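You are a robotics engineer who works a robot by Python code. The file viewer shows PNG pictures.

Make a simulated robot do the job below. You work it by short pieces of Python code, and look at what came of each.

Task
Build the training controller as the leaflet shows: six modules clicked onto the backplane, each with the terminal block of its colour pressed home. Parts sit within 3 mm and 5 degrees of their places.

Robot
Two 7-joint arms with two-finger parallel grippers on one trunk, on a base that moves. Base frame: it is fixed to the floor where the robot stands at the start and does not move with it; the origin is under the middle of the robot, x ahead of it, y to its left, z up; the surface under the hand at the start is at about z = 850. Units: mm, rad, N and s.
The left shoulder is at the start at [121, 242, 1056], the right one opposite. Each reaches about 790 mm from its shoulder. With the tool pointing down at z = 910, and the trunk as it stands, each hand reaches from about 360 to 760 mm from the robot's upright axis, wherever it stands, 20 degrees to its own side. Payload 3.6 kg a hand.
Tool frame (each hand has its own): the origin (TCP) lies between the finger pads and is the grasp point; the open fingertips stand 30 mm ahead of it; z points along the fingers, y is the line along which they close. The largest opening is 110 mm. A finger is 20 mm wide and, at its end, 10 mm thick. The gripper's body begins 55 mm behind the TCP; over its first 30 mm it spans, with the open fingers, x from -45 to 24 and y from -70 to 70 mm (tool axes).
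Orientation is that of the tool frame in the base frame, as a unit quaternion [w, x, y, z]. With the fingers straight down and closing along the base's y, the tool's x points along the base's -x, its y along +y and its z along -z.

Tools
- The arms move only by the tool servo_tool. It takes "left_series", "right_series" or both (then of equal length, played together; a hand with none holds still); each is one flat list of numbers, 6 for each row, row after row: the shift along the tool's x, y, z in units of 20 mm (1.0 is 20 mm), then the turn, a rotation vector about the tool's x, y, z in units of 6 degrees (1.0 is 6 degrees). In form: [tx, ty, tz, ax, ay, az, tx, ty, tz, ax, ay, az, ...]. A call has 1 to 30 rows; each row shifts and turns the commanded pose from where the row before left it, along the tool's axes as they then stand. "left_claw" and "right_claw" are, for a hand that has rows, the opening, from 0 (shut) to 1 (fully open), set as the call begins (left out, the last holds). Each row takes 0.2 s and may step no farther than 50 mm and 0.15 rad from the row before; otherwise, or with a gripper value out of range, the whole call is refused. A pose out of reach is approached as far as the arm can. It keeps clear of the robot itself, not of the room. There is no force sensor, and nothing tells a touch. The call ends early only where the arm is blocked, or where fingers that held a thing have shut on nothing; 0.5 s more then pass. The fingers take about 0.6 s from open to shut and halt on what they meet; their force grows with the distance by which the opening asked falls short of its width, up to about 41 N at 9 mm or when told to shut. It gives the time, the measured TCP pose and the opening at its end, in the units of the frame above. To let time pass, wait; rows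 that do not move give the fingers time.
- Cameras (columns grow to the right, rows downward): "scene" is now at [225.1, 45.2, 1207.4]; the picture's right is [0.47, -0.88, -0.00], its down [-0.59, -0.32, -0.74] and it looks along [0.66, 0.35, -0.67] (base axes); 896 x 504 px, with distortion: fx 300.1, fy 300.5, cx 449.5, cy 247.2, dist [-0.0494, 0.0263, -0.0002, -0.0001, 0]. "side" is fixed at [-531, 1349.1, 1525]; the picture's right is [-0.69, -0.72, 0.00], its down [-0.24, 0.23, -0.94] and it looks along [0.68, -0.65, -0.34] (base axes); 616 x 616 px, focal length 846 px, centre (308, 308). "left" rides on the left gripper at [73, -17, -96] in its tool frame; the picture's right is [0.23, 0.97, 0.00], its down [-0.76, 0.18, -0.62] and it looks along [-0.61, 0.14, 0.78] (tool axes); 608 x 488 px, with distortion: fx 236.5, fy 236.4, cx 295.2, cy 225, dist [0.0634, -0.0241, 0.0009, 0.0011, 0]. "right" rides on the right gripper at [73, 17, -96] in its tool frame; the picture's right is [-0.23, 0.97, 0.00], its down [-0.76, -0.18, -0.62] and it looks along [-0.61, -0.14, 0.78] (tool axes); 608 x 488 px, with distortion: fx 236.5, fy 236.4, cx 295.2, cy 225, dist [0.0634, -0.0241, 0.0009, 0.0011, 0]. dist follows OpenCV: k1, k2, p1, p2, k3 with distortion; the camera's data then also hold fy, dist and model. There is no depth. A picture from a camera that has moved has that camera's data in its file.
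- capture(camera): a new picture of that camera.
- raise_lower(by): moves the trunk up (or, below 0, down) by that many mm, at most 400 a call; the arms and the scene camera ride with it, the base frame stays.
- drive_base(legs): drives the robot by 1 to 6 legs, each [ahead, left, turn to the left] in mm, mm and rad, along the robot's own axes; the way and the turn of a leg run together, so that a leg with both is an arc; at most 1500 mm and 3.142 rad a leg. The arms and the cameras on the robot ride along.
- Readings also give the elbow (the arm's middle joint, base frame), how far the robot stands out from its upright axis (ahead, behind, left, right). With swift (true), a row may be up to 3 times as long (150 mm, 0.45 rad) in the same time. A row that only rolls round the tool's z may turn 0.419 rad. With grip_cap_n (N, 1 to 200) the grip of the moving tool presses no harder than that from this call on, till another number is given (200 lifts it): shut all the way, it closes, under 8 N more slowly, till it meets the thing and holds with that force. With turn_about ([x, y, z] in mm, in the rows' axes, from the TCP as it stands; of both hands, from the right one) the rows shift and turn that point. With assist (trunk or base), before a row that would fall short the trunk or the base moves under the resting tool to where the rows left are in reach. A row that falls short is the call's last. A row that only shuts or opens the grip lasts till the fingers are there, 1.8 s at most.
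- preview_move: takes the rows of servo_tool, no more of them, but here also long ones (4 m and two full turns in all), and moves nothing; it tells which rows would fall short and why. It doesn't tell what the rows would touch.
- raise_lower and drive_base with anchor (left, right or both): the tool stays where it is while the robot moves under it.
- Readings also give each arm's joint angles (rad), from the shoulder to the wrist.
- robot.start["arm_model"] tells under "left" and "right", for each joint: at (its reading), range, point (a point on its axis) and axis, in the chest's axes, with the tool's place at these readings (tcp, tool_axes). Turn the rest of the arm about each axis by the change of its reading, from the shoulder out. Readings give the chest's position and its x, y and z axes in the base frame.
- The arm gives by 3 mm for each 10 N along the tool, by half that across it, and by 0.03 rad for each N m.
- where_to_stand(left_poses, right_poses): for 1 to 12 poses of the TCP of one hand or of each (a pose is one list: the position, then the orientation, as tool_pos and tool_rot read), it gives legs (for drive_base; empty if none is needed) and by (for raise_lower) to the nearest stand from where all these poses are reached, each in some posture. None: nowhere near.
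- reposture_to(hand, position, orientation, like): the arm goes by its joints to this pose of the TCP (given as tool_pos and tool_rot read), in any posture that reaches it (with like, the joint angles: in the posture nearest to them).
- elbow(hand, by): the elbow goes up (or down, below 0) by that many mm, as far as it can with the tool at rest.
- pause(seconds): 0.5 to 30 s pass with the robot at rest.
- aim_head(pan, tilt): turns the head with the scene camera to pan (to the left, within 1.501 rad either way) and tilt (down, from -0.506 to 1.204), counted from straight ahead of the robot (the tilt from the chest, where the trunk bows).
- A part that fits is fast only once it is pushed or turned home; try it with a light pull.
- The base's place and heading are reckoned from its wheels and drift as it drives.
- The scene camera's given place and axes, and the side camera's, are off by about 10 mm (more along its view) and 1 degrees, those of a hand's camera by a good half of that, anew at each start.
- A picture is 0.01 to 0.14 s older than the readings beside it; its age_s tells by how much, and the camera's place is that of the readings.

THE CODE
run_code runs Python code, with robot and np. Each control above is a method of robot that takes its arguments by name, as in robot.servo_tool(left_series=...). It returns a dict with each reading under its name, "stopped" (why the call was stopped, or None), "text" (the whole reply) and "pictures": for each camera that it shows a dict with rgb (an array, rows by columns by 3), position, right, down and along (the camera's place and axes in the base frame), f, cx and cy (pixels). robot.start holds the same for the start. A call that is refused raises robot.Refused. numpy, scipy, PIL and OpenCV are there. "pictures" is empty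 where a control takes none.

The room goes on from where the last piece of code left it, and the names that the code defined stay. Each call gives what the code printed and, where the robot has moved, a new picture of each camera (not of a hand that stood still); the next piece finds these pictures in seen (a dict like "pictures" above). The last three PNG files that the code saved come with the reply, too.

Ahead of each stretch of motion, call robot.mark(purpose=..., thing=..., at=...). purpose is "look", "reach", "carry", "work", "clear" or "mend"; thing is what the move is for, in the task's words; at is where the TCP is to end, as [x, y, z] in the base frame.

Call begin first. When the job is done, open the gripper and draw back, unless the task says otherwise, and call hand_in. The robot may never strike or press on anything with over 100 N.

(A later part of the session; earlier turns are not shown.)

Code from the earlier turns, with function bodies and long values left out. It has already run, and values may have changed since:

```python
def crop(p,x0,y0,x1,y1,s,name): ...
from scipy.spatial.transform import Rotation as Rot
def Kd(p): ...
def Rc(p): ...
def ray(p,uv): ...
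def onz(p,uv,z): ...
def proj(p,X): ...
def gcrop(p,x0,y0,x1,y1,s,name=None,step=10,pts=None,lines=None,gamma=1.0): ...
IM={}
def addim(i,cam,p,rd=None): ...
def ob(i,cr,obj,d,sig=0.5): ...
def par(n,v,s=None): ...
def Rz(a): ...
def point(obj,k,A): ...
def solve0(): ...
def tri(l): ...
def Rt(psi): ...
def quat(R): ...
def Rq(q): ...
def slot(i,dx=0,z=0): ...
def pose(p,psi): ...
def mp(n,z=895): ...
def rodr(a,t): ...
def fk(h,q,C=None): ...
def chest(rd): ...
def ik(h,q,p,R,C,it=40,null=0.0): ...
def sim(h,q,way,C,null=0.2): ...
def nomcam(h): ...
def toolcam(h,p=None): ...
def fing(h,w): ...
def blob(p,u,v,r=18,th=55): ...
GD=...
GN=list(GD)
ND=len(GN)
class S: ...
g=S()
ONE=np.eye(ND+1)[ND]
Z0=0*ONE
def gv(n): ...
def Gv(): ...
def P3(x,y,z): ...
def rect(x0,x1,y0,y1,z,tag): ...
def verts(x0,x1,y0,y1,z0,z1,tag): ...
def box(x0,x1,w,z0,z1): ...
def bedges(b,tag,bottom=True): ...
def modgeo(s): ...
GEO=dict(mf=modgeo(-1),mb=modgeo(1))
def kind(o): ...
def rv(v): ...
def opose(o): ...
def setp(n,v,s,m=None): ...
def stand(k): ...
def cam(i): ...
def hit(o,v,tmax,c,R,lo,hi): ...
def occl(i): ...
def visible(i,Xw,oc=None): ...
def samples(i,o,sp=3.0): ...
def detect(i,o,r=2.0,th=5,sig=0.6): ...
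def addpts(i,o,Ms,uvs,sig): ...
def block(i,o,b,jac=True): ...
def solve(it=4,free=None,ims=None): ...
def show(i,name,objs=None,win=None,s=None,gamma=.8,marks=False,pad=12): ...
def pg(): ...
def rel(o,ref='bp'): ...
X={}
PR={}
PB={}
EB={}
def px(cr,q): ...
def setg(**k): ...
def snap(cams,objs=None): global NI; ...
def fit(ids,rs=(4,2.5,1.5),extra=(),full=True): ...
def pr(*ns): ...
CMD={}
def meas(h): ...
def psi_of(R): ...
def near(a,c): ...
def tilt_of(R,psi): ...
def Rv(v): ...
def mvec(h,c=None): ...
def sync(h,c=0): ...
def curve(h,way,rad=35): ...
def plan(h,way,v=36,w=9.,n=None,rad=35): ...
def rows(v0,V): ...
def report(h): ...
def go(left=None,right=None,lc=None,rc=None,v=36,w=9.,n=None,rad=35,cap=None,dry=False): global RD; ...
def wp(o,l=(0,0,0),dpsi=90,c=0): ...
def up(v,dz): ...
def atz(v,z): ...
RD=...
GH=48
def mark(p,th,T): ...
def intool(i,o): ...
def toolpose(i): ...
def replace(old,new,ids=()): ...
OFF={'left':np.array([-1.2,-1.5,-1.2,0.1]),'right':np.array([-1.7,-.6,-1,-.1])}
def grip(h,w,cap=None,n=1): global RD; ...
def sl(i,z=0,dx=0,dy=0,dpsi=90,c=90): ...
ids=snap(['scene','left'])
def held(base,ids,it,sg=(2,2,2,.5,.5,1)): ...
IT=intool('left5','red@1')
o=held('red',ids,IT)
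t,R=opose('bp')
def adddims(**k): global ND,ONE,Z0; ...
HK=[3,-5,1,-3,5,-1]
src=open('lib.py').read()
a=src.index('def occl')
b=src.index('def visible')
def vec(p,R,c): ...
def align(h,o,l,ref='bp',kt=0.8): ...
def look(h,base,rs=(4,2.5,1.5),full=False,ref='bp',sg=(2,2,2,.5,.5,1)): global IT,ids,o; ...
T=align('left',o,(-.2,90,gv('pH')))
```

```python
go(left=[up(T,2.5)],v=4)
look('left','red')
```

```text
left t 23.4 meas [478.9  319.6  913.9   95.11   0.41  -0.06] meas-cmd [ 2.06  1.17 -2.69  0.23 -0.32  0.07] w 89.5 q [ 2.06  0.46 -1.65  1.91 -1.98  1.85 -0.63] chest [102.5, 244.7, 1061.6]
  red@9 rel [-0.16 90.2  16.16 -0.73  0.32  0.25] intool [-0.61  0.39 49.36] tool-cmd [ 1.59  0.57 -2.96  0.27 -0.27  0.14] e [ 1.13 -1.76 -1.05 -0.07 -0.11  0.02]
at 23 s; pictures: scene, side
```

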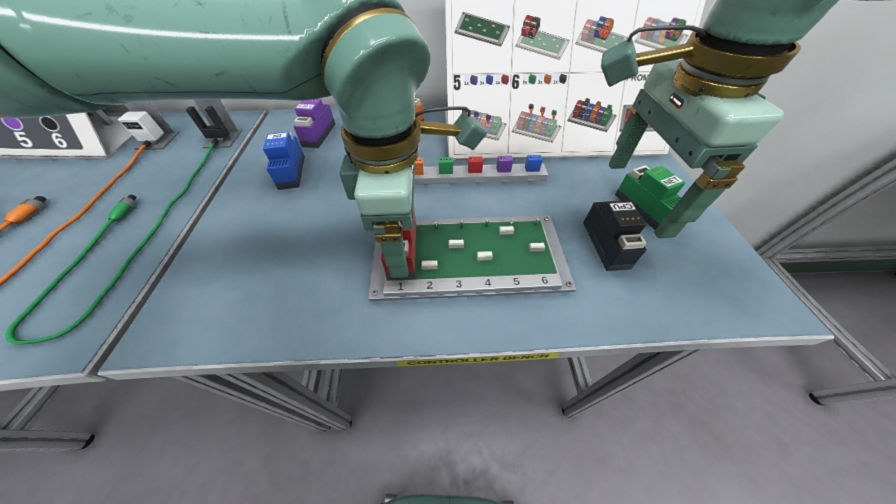

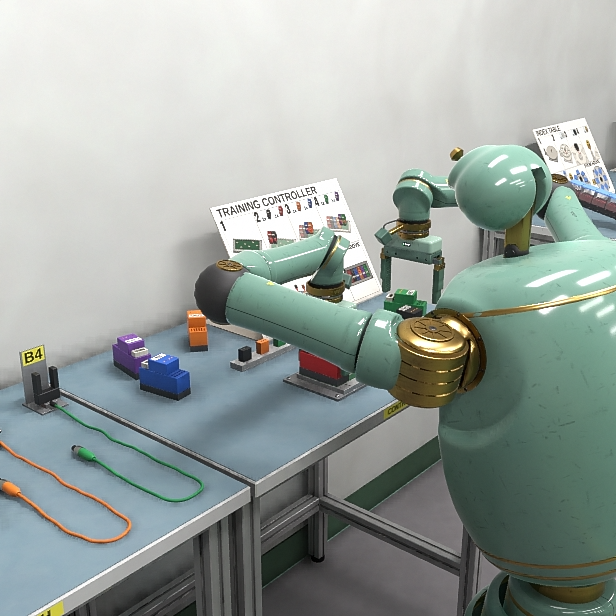

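```python
mark('clear','red module',up(T,75))
grip('left',110)
B=wp('blue',(0,0,130),90,280);K=wp('black',(0,0,GH),90,-90)
OFF['right']=(toolpose('right2')-CMD['right'])[:4];print(OFF['right'])
mark('reach','black module (right hand) and blue module (left hand)',K)
go(left=[up(CMD['left'][:4],95),B],right=[K-OFF['right']],rad=25)
ids=snap(['scene','left','right']);fit(ids);pr(*['e_'+i for i in ids]);print(rel(o))
print(intool(ids[2],'black'),toolpose(ids[2])-CMD['right'],toolpose(ids[1])-CMD['left'])
show(ids[2],'a.png',['black'],pad=40);show(ids[0],'b.png',s=3)
```

```text
left t 24.1 meas [477.8  319.1  917.    95.27   0.81   0.04] meas-cmd [0.96 0.67 0.41 0.4  0.08 0.17] w 110.2 q [ 2.07  0.46 -1.66  1.9  -1.98  1.86 -0.64] chest [102.1, 246.0, 1062.9]
[-4.53 -1.11  0.25  0.02]
left t 29.8 meas [658.8  548.5  978.8  283.81   0.23   0.11] meas-cmd [-0.01 -0.63  0.68  0.12  0.23  0.11] w 110.2 q [ 2.07  0.61 -1.58  1.02 -2.25  2.19  1.47] chest [102.1, 245.9, 1062.9]
right t 29.8 meas [516.6   30.7  897.   -82.78  -0.08  -0.09] meas-cmd [-0.98 -1.25  1.13  0.05 -0.08 -0.09] w 110.0 q [ 2.09  0.81 -1.77  1.89 -2.    1.81 -1.21] chest [102.1, 245.9, 1062.9]
med 0.21140672227496593
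e_scene10 [ 0.08  0.33  0.3  -0.01  0.03 -0.02] [0.27 0.35 0.35 0.04 0.05 0.04]
e_left10 [-0.9   0.08 -0.42 -0.04  0.05  0.03] [0.4  0.41 0.3  0.06 0.06 0.05]
e_right10 [ 1.24 -0.11  0.05  0.12  0.12 -0.04] [0.36 0.39 0.24 0.07 0.07 0.06]
[-0.15 90.23 16.04 -0.65  0.3   0.25]
(array([ 1.32, -4.56, 48.38]), array([[ 0., -1., -0.],
       [-1., -0., -0.],
       [ 0.,  0., -1.]])) [-0.53 -1.22  1.37  0.13 -0.06  0.11] [ 0.74 -1.1  -0.22  0.01  0.08  0.15]
a.png right10 crop (156, 97, 4)
b.png scene10 crop (251, 81, 3)
at 30 s; pictures: scene, right, left, side, a.png, b.png
```

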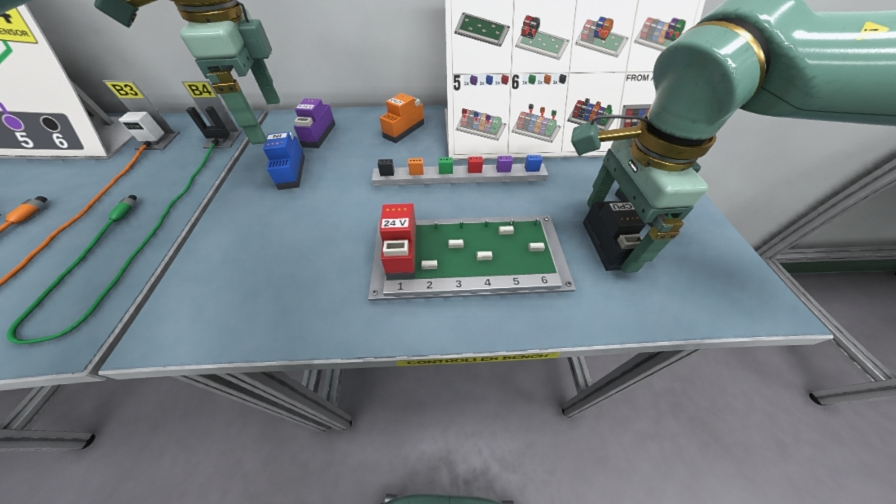

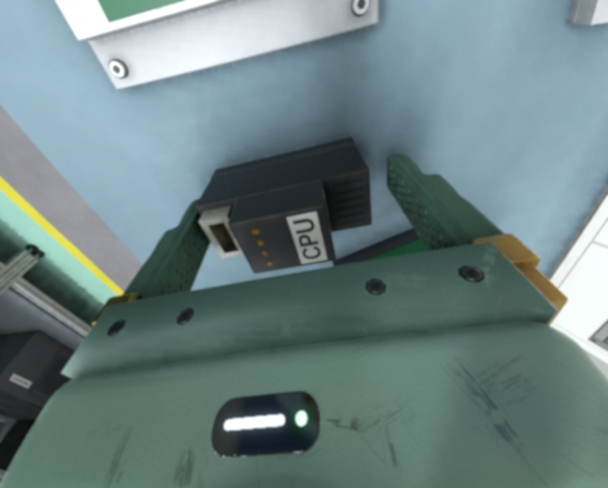

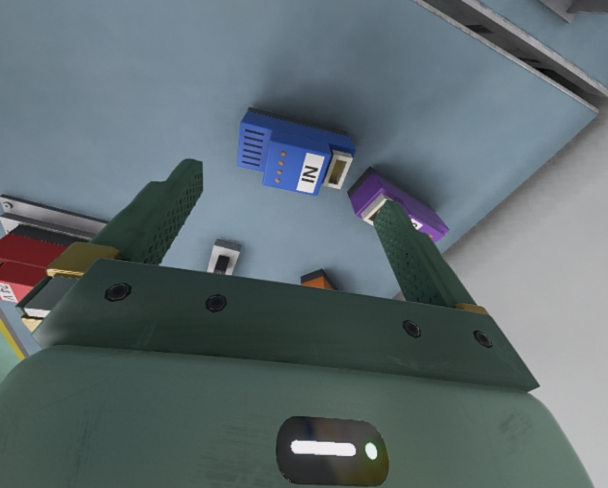

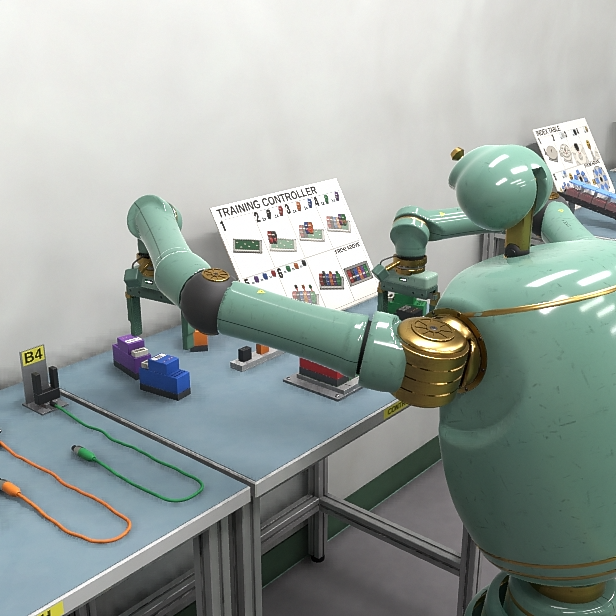

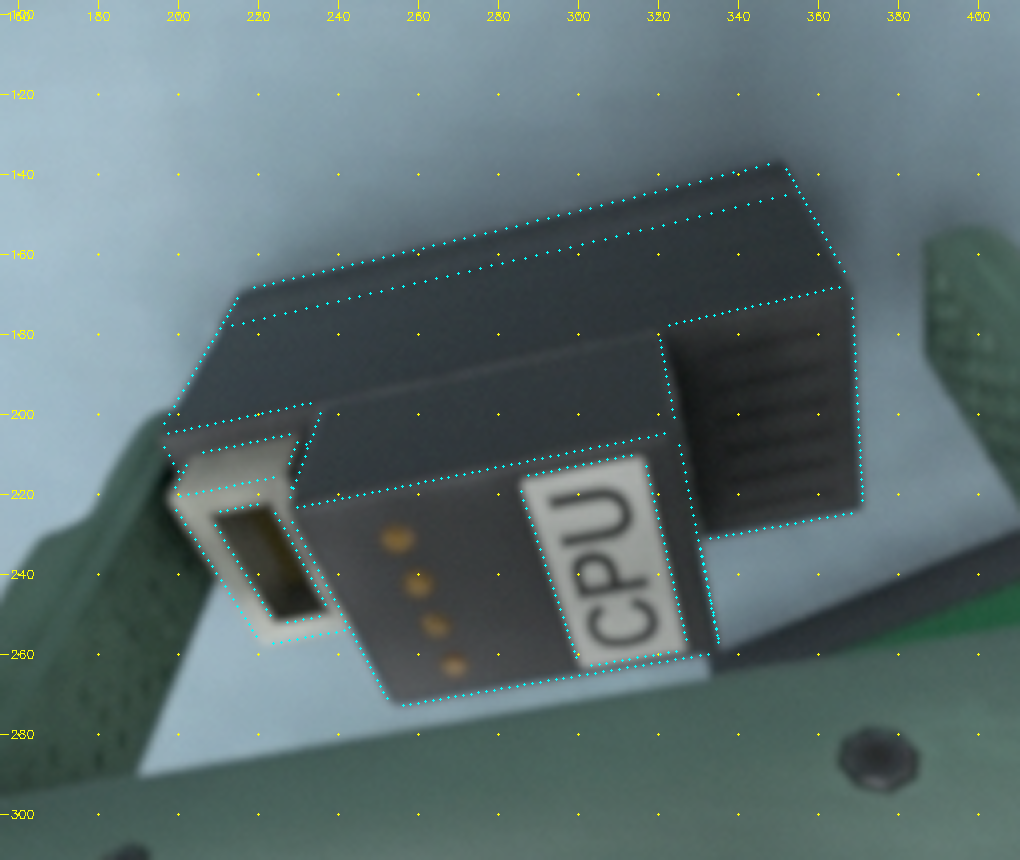

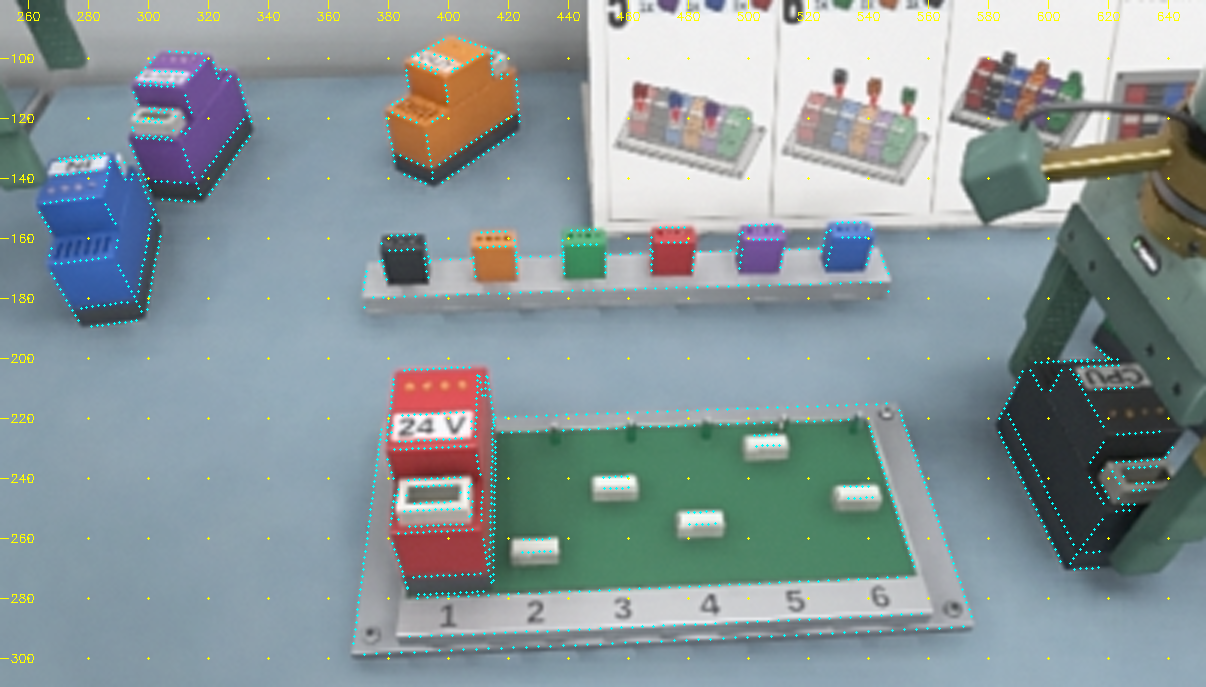

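```python
print(toolpose('right2'),intool('right2','black')[0],X['e_right2'],IM['right2']['position'])
OFF['right']=(toolpose(ids[2])-CMD['right'])[:4];OFF['left']=(toolpose(ids[1])-CMD['left'])[:4]
IT=intool(ids[2],'black');IT[0][1]=0
grip('right',0);assert 84<RD['right_grip_width']<92
T=sl(2,IT[0][2]+17,0,IT[0][0]-4.5,c=-265)-OFF['right'];mark('carry','black module',sl(2,48))
A=sl(2,IT[0][2]+45,0,-32,c=-265)
go(right=[up(CMD['right'][:4],85),A,T],v=30,rad=25)
look('right','black',full=True);show(ids[1],'a.png',win=(90,0,420,300),s=4);show(ids[0],'b.png',win=(360,185,585,305))
```

```text
[508.08  30.06 972.85 -82.66  -0.29  -0.03] [  1.43   4.34 123.97] [-1.64  1.23  0.37 -0.12 -0.03 -0.01] [ 517.2  103.9 1068.1]
right t 30.8 meas [516.6   30.6  897.1  -82.87  -0.08  -0.09] meas-cmd [-0.98 -1.35  1.23 -0.04 -0.08 -0.09] w 89.2 q [ 2.09  0.81 -1.77  1.89 -2.    1.81 -1.21] chest [102.1, 246.0, 1062.8]
right t 36.6 meas [ 482.4   283.4   929.7  -264.89   -0.15   -0.17] meas-cmd [ 0.63  1.    1.41  0.14 -0.15 -0.17] w 89.2 q [ 1.84  0.08 -1.35  1.59 -2.39  2.25  2.18] chest [102.2, 246.2, 1062.7]
med 0.21440827897686737
  black@11 rel [ 1.36 50.29 31.68 -0.97 -0.18 -0.17] intool [ 1.9  -0.28 48.78] tool-cmd [ 0.2   0.52  0.99  0.1  -0.23 -0.14] e [ 0.84 -0.71  1.25 -0.03 -0.01 -0.04]
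a.png right11 crop (90, 0, 4)
b.png scene11 crop (360, 185, 6)
at 37 s; pictures: scene, right, side, a.png, b.png
```

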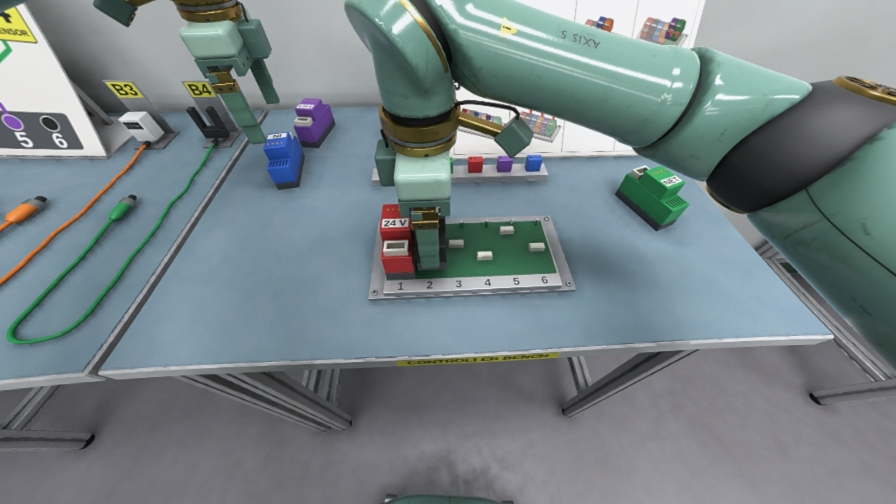

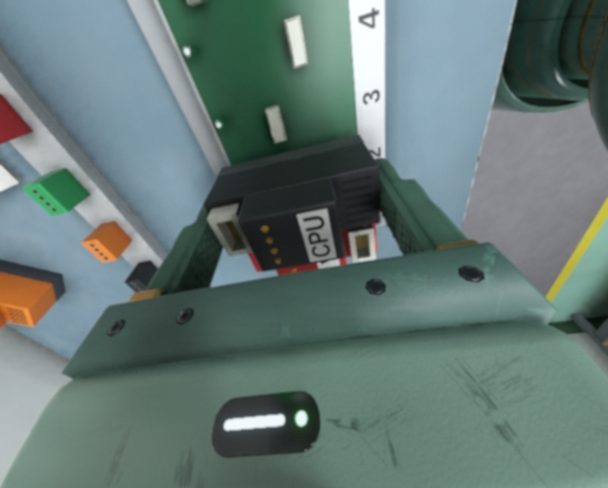

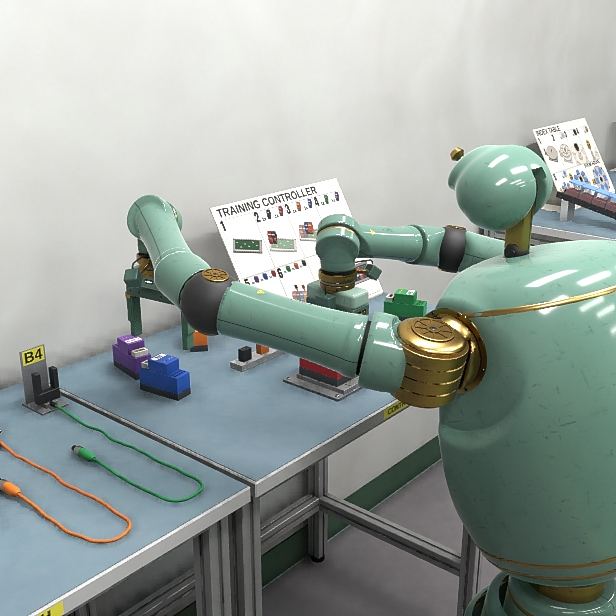

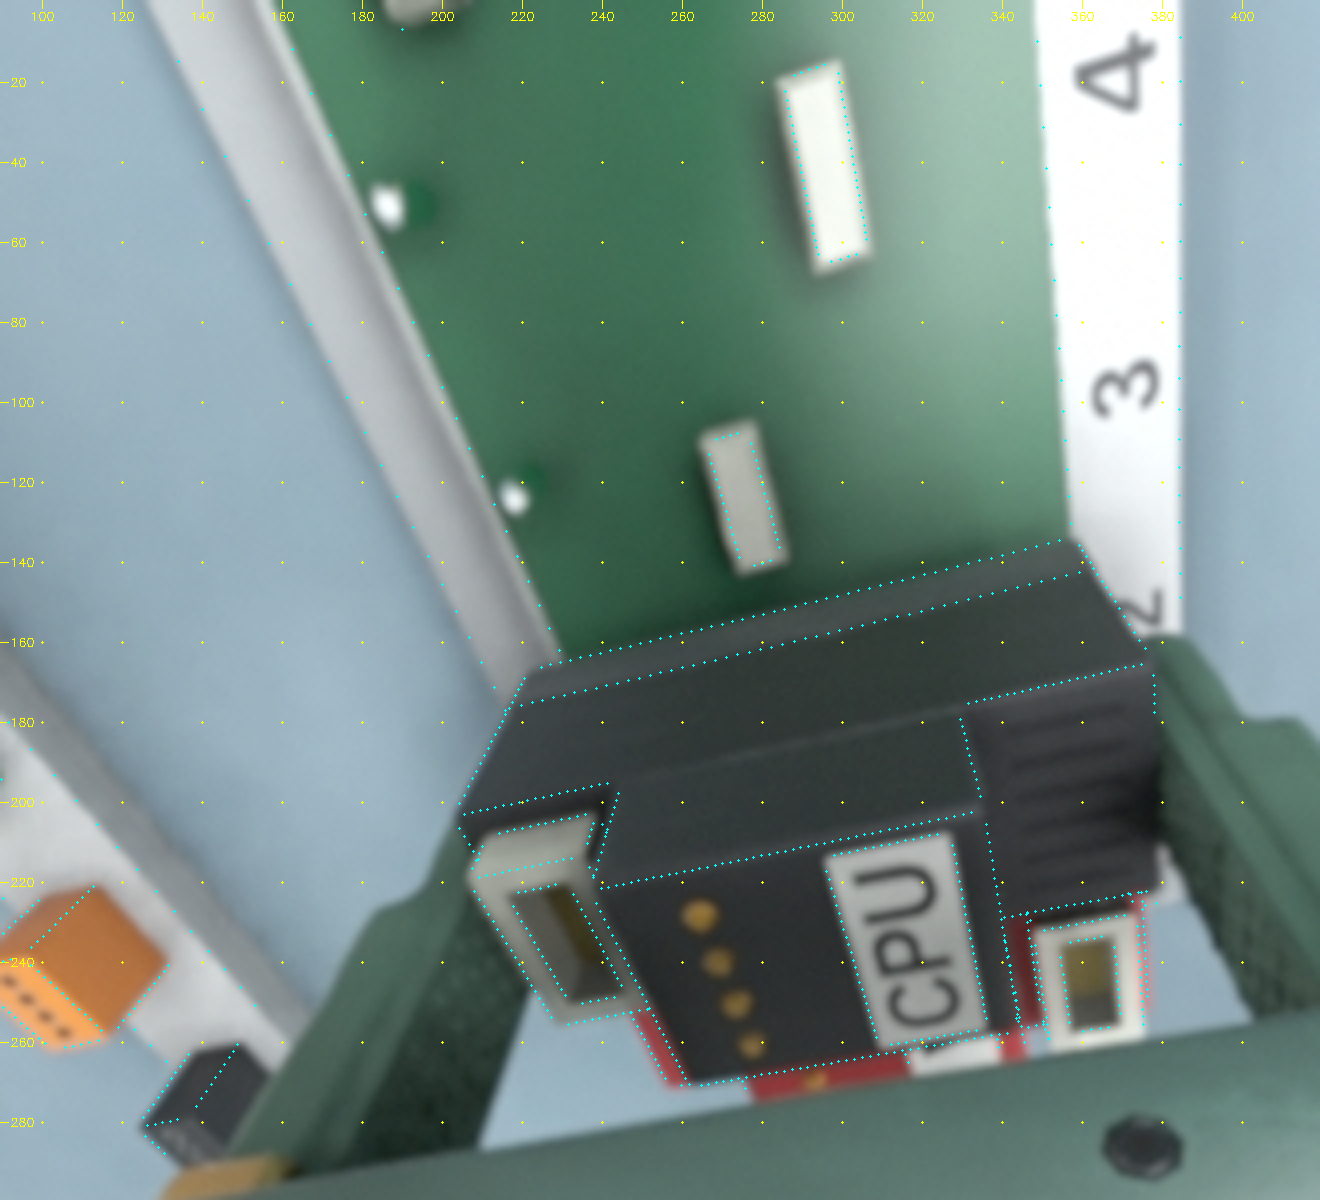

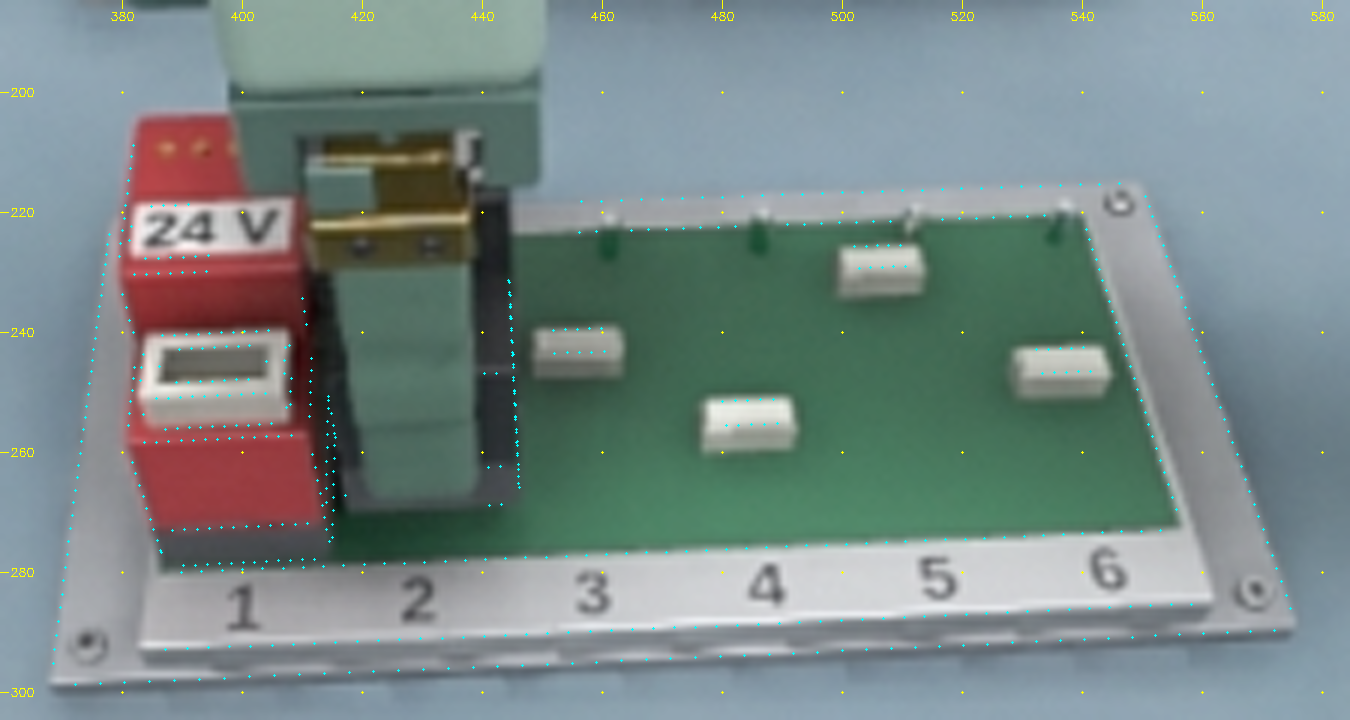

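```python
for n in X:
    if n.startswith('e_'): PR[n][1][:3]=1.1
_snap=snap
def snap(cams,objs=None):
    out=_snap(cams,objs)
    for i in out:
        if 'e_'+i in PR: PR['e_'+i][1][:3]=1.1
    return out
fit(ids,rs=(1.5,),extra=[o]);print(rel(o),rel('red@9'));pg()
T=align('right',o,(-.2,54,gv('pH')+.4));print(T,CMD['right'])
go(right=[up(T,13.5),up(T,3)],v=3.5,rad=1.5)
look('right','black')
```

```text
med 0.21409029694028237
[ 1.37 50.25 31.7  -0.96 -0.17 -0.16] [-0.21 90.24 16.02 -0.59  0.34  0.28]
{'zt': 848.38, 'L': 89.44, 'W': 34.91, 'H1': 43.52, 'H2': 65.7, 'Ln': 43.44, 'Wn': 34.04, 'hb': 13.37, 'lx0': -17.9, 'lx1': -4.12, 'lw': 30.68, 'sx': 34.05, 'sox': 15.34, 'soy': 27.23, 'sh': 53.07, 'six': 8.19, 'siy': 20.36, 'pL': 92.17, 'pW': 217.74, 'pH': 15.39, 'ux0': -63.85, 'ux1': 48.0, 'uW': 222.02, 'uH': 14.3, 'fx0': -66.12, 'fx1': 65.44, 'fW': 262.95, 'fH': 5.55, 'cx0': -57.75, 'cx1': 57.72, 'cy': 123.73, 'cz': 6.59, 'rL': 32.34, 'rW': 299.99, 'rH': 13.09, 'kx': 13.6, 'ky': 23.34, 'kh': 25.28, 'fw': 9.46, 'fz': 29.97, 'fy': 55.51, 'gx': 23.47, 'gz': -63.74, 'gy1': 25.04, 'gy2': 45.56, 'pitch': 35.92, 'hw': 6.69, 'hl': 19.06, 'hH': 24.7, 'hW': 7.87, 'hL': 21.69, 'hs': 5.47, 'hx0': -0.88, 'hy0': -0.21}
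[ 480.04  285.35  912.4  -264.88    0.75    0.2 ] [ 481.77  282.4   928.29 -265.04    0.      0.  ]
right t 38.0 meas [ 480.9   286.1   917.   -264.73    0.71    0.44] meas-cmd [ 0.86  0.75  1.6   0.14 -0.04  0.23] w 89.2 q [ 1.8   0.09 -1.35  1.61 -2.4   2.22  2.19] chest [102.3, 246.5, 1062.7]
  black@12 rel [-0.02 54.02 19.32  0.07  0.14 -0.02] intool [ 1.56 -0.43 49.32] tool-cmd [0.53 0.14 1.64 0.1  0.02 0.17] e [ 0.61 -0.44  0.39 -0.03 -0.    0.04]
at 38 s; pictures: scene, right, side
```

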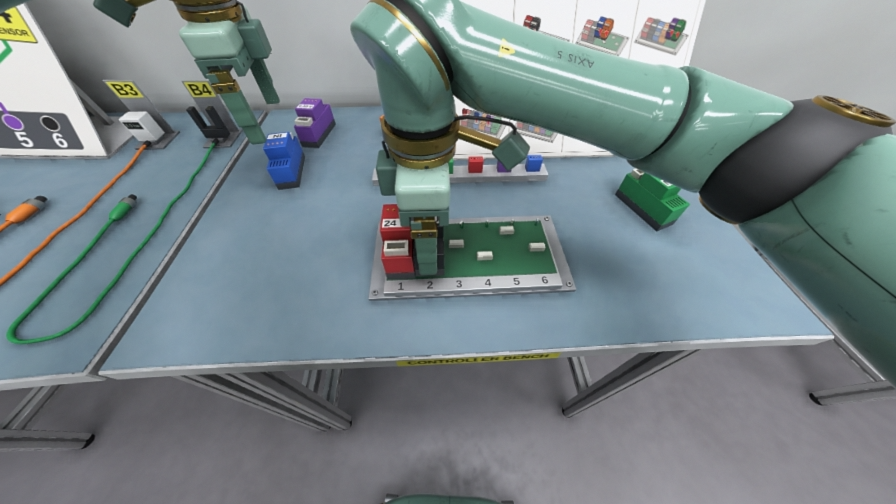

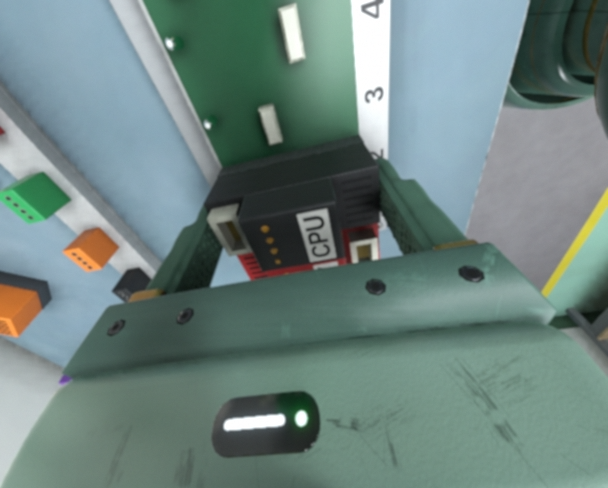

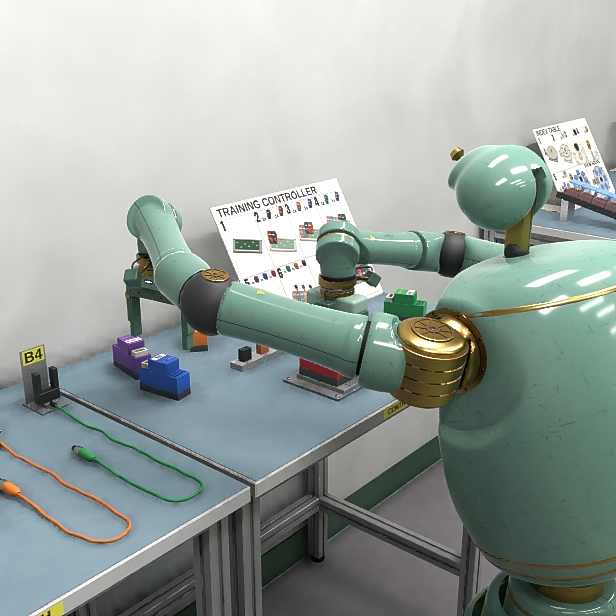

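```python
mark('work','black module',T)
go(right=[up(T,-8)],v=3.5)
look('right','black')
assert rel(o)[2]<16.8
go(right=[up(T,2.2)],v=4)
look('right','black')
```

```text
right t 39.3 meas [ 480.9   286.3   914.4  -264.89    0.49    0.02] meas-cmd [ 0.86  0.95 10.   -0.02 -0.27 -0.18] w 89.2 q [ 1.8   0.08 -1.36  1.6  -2.41  2.22  2.2 ] chest [102.3, 245.9, 1061.5]
  black@13 rel [ 0.18 54.48 15.84 -0.57 -0.09  0.06] intool [ 1.69 -0.46 49.19] tool-cmd [ 0.44  1.15  9.02  0.08 -0.46 -0.07] e [ 2.2   0.07 -0.34 -0.05  0.1  -0.01]
right t 40.6 meas [ 480.9   286.4   914.4  -264.89    0.4     0.1 ] meas-cmd [ 0.86  1.05 -0.2  -0.02 -0.35 -0.11] w 89.2 q [ 1.8   0.08 -1.36  1.61 -2.4   2.22  2.2 ] chest [103.0, 246.5, 1061.4]
  black@14 rel [ 0.19 54.48 15.83 -0.61 -0.08  0.06] intool [ 1.71 -0.46 49.2 ] tool-cmd [ 0.46  1.15 -1.18  0.07 -0.44 -0.05] e [ 2.14 -0.05 -0.35 -0.03  0.09 -0.02]
at 41 s; pictures: scene, right, side
```

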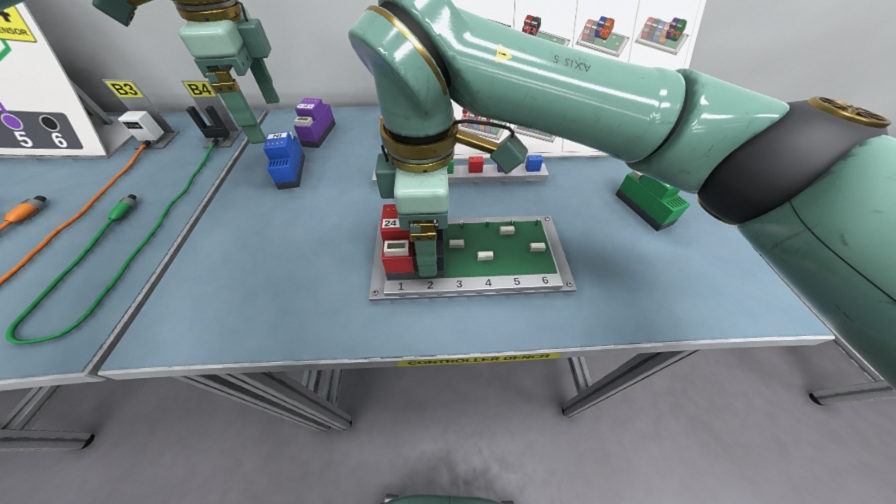

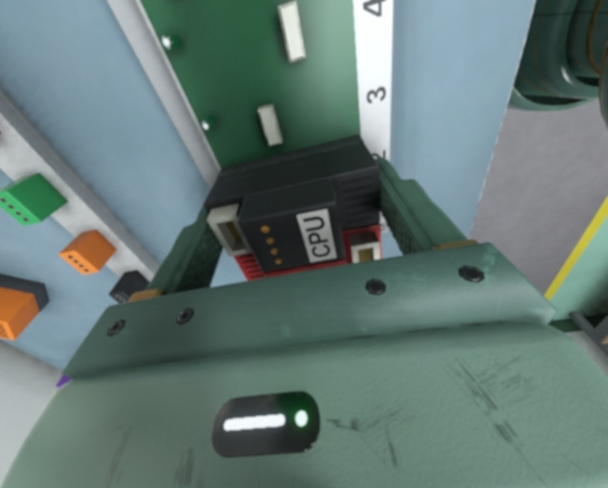

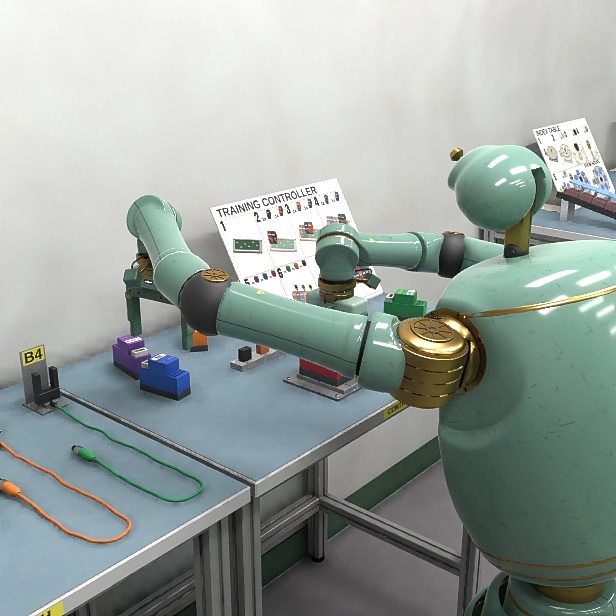

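```python
mark('clear','black module',up(T,80))
grip('right',110)
Gp=wp('green',(0,0,135),90,-250)-[120,-20,0,0];B=wp('blue',(0,0,GH),90,280)
mark('reach','blue module (left hand), right hand toward the green module',B)
go(left=[B-OFF['left']],right=[up(CMD['right'][:4],80),Gp],lc=103,rad=25)
ids=snap(['scene','left','right']);fit(ids);pr(*['e_'+i for i in ids]);print(rel(o))
print(intool(ids[1],'blue'),toolpose(ids[2])-CMD['right'],toolpose(ids[1])-CMD['left'])
show(ids[1],'a.png',['blue'],pad=40);show(ids[0],'b.png',s=3)
```

```text
right t 41.5 meas [ 482.1   284.7   916.6  -264.81    0.89    0.12] meas-cmd [ 2.06 -0.65  2.    0.07  0.13 -0.08] w 110.0 q [ 1.8   0.09 -1.35  1.61 -2.4   2.22  2.2 ] chest [102.2, 246.1, 1061.2]
left t 44.5 meas [657.1  550.7  898.   283.56   0.23   0.11] meas-cmd [-0.41  0.61  1.41  0.03  0.23  0.11] w 103.1 q [ 1.89  0.66 -1.52  1.13 -2.25  2.02  1.61] chest [102.8, 245.8, 1060.7]
right t 44.5 meas [ 469.7   -31.5   985.7  -243.91   -0.1     0.06] meas-cmd [ 0.68 -1.24  2.32 -0.04 -0.1   0.06] w 110.0 q [ 2.06  1.04 -1.41  2.01 -2.18  2.31  1.28] chest [102.8, 245.8, 1060.7]
med 0.2252468706368946
e_scene15 [-0.02  0.31  0.04 -0.02  0.   -0.02] [0.31 0.37 0.38 0.03 0.04 0.03]
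e_left15 [-1.4   0.12 -0.98 -0.2   0.05  0.02] [0.42 0.48 0.29 0.07 0.06 0.05]
e_right15 [ 0.66  0.35 -0.22 -0.08 -0.03  0.02] [0.48 0.54 0.35 0.06 0.06 0.05]
[ 0.18 54.27 15.91 -0.59 -0.15 -0.04]
(array([-1.89,  1.6 , 48.09]), array([[ 0., -1.,  0.],
       [-1., -0., -0.],
       [ 0., -0., -1.]])) [-0.57 -1.74  1.37  0.03 -0.04  0.05] [-1.22  0.27 -0.03  0.07 -0.    0.12]
a.png left15 crop (172, 104, 4)
b.png scene15 crop (261, 81, 3)
at 45 s; pictures: scene, right, left, side, a.png, b.png
```

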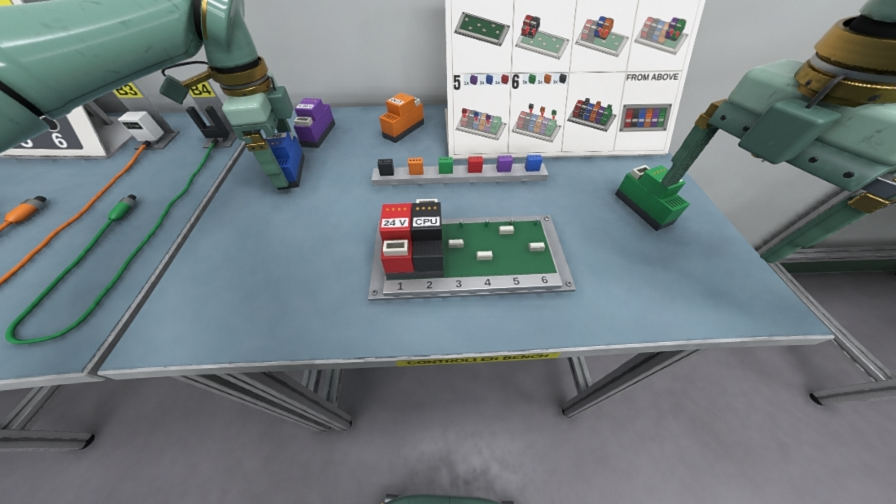

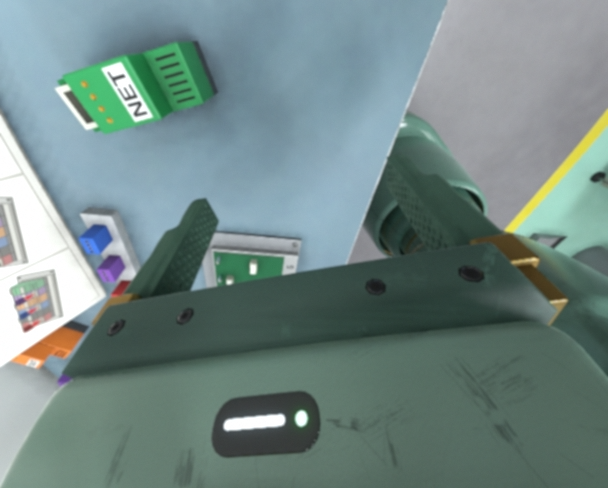

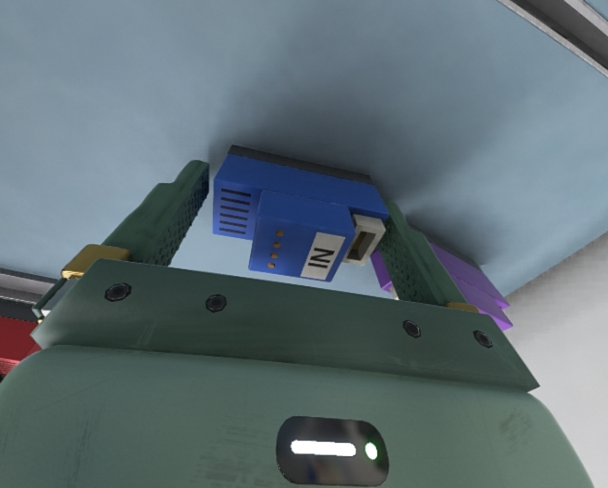

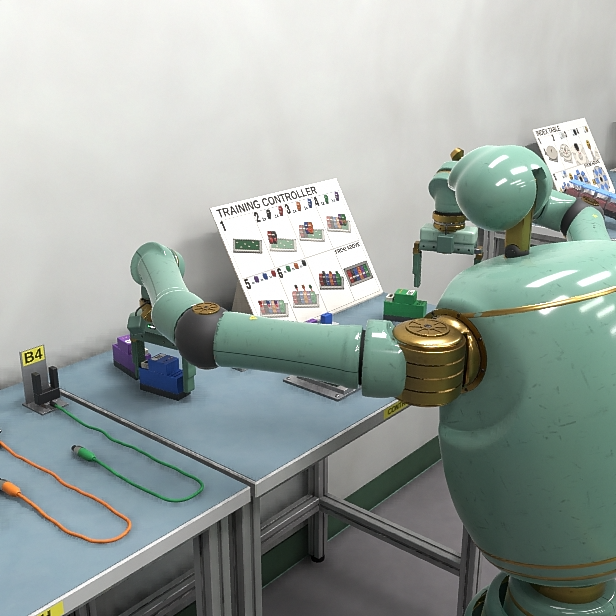

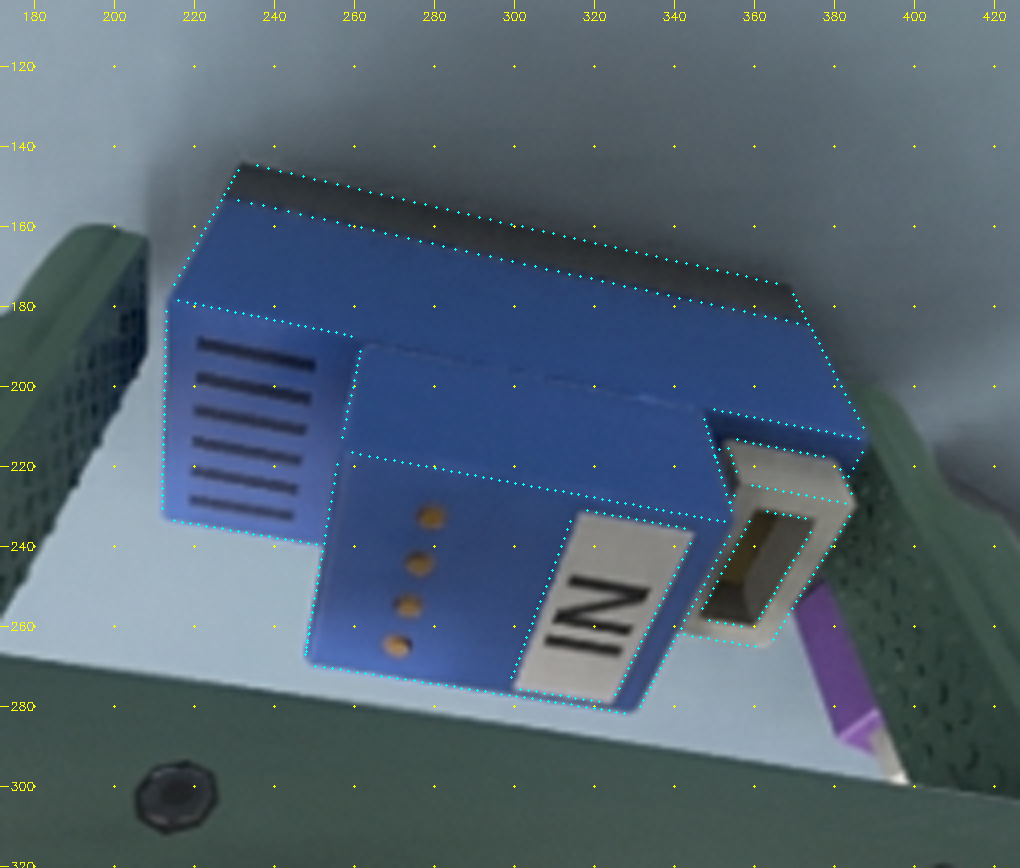

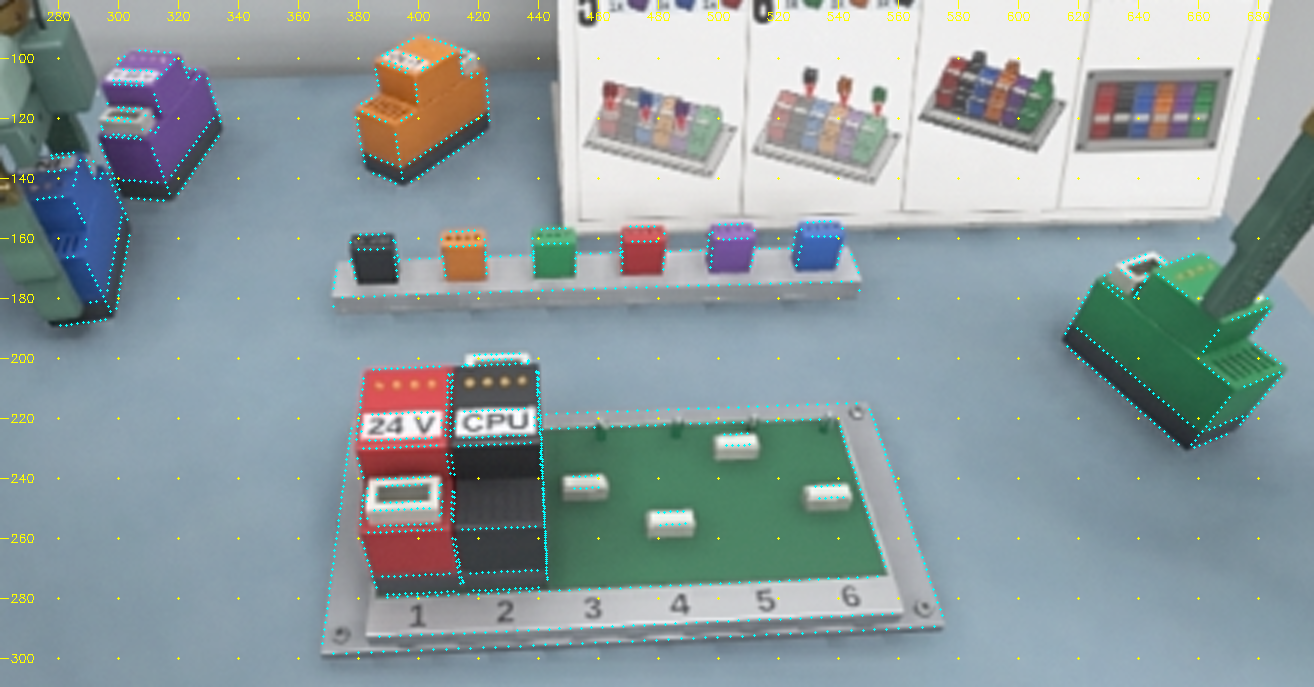

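```python
OFF['left']=np.array([1.3,-.1,-.7,0])
IT=intool(ids[1],'blue');IT[0][1]=0
grip('left',0);assert 84<RD['left_grip_width']<92
T=sl(3,IT[0][2]+17,0,IT[0][0]-4.5)-OFF['left'];mark('carry','blue module',sl(3,48))
go(left=[atz(CMD['left'][:4],1005),atz(sl(3,0,0,-20),1015),T],v=30,rad=25)
look('left','blue',full=True);show(ids[1],'a.png',win=(180,0,490,300),s=3);show(ids[0],'b.png',win=(360,185,585,305))
```

```text
left t 45.5 meas [657.3  550.7  898.2  283.56   0.23   0.11] meas-cmd [-0.21  0.61  1.61  0.03  0.23  0.11] w 89.5 q [ 1.89  0.66 -1.52  1.12 -2.25  2.02  1.6 ] chest [102.9, 245.9, 1060.7]
left t 51.9 meas [482.6  241.1  928.7   95.35   0.08  -0.08] meas-cmd [-0.31 -1.45 -0.97  0.29  0.08 -0.08] w 89.5 q [ 2.09  0.22 -1.64  1.7  -1.93  1.85 -0.59] chest [102.6, 245.8, 1061.2]
med 0.22850768643382127
  blue@16 rel [-1.39 12.28 31.72 -0.56  0.07  0.25] intool [-1.6   0.08 48.33] tool-cmd [ 0.17 -1.1  -1.15  0.13 -0.03  0.  ] e [-1.28  0.14 -0.13 -0.17  0.02 -0.09]
a.png left16 crop (180, 0, 3)
b.png scene16 crop (360, 185, 6)
at 52 s; pictures: scene, left, side, a.png, b.png
```

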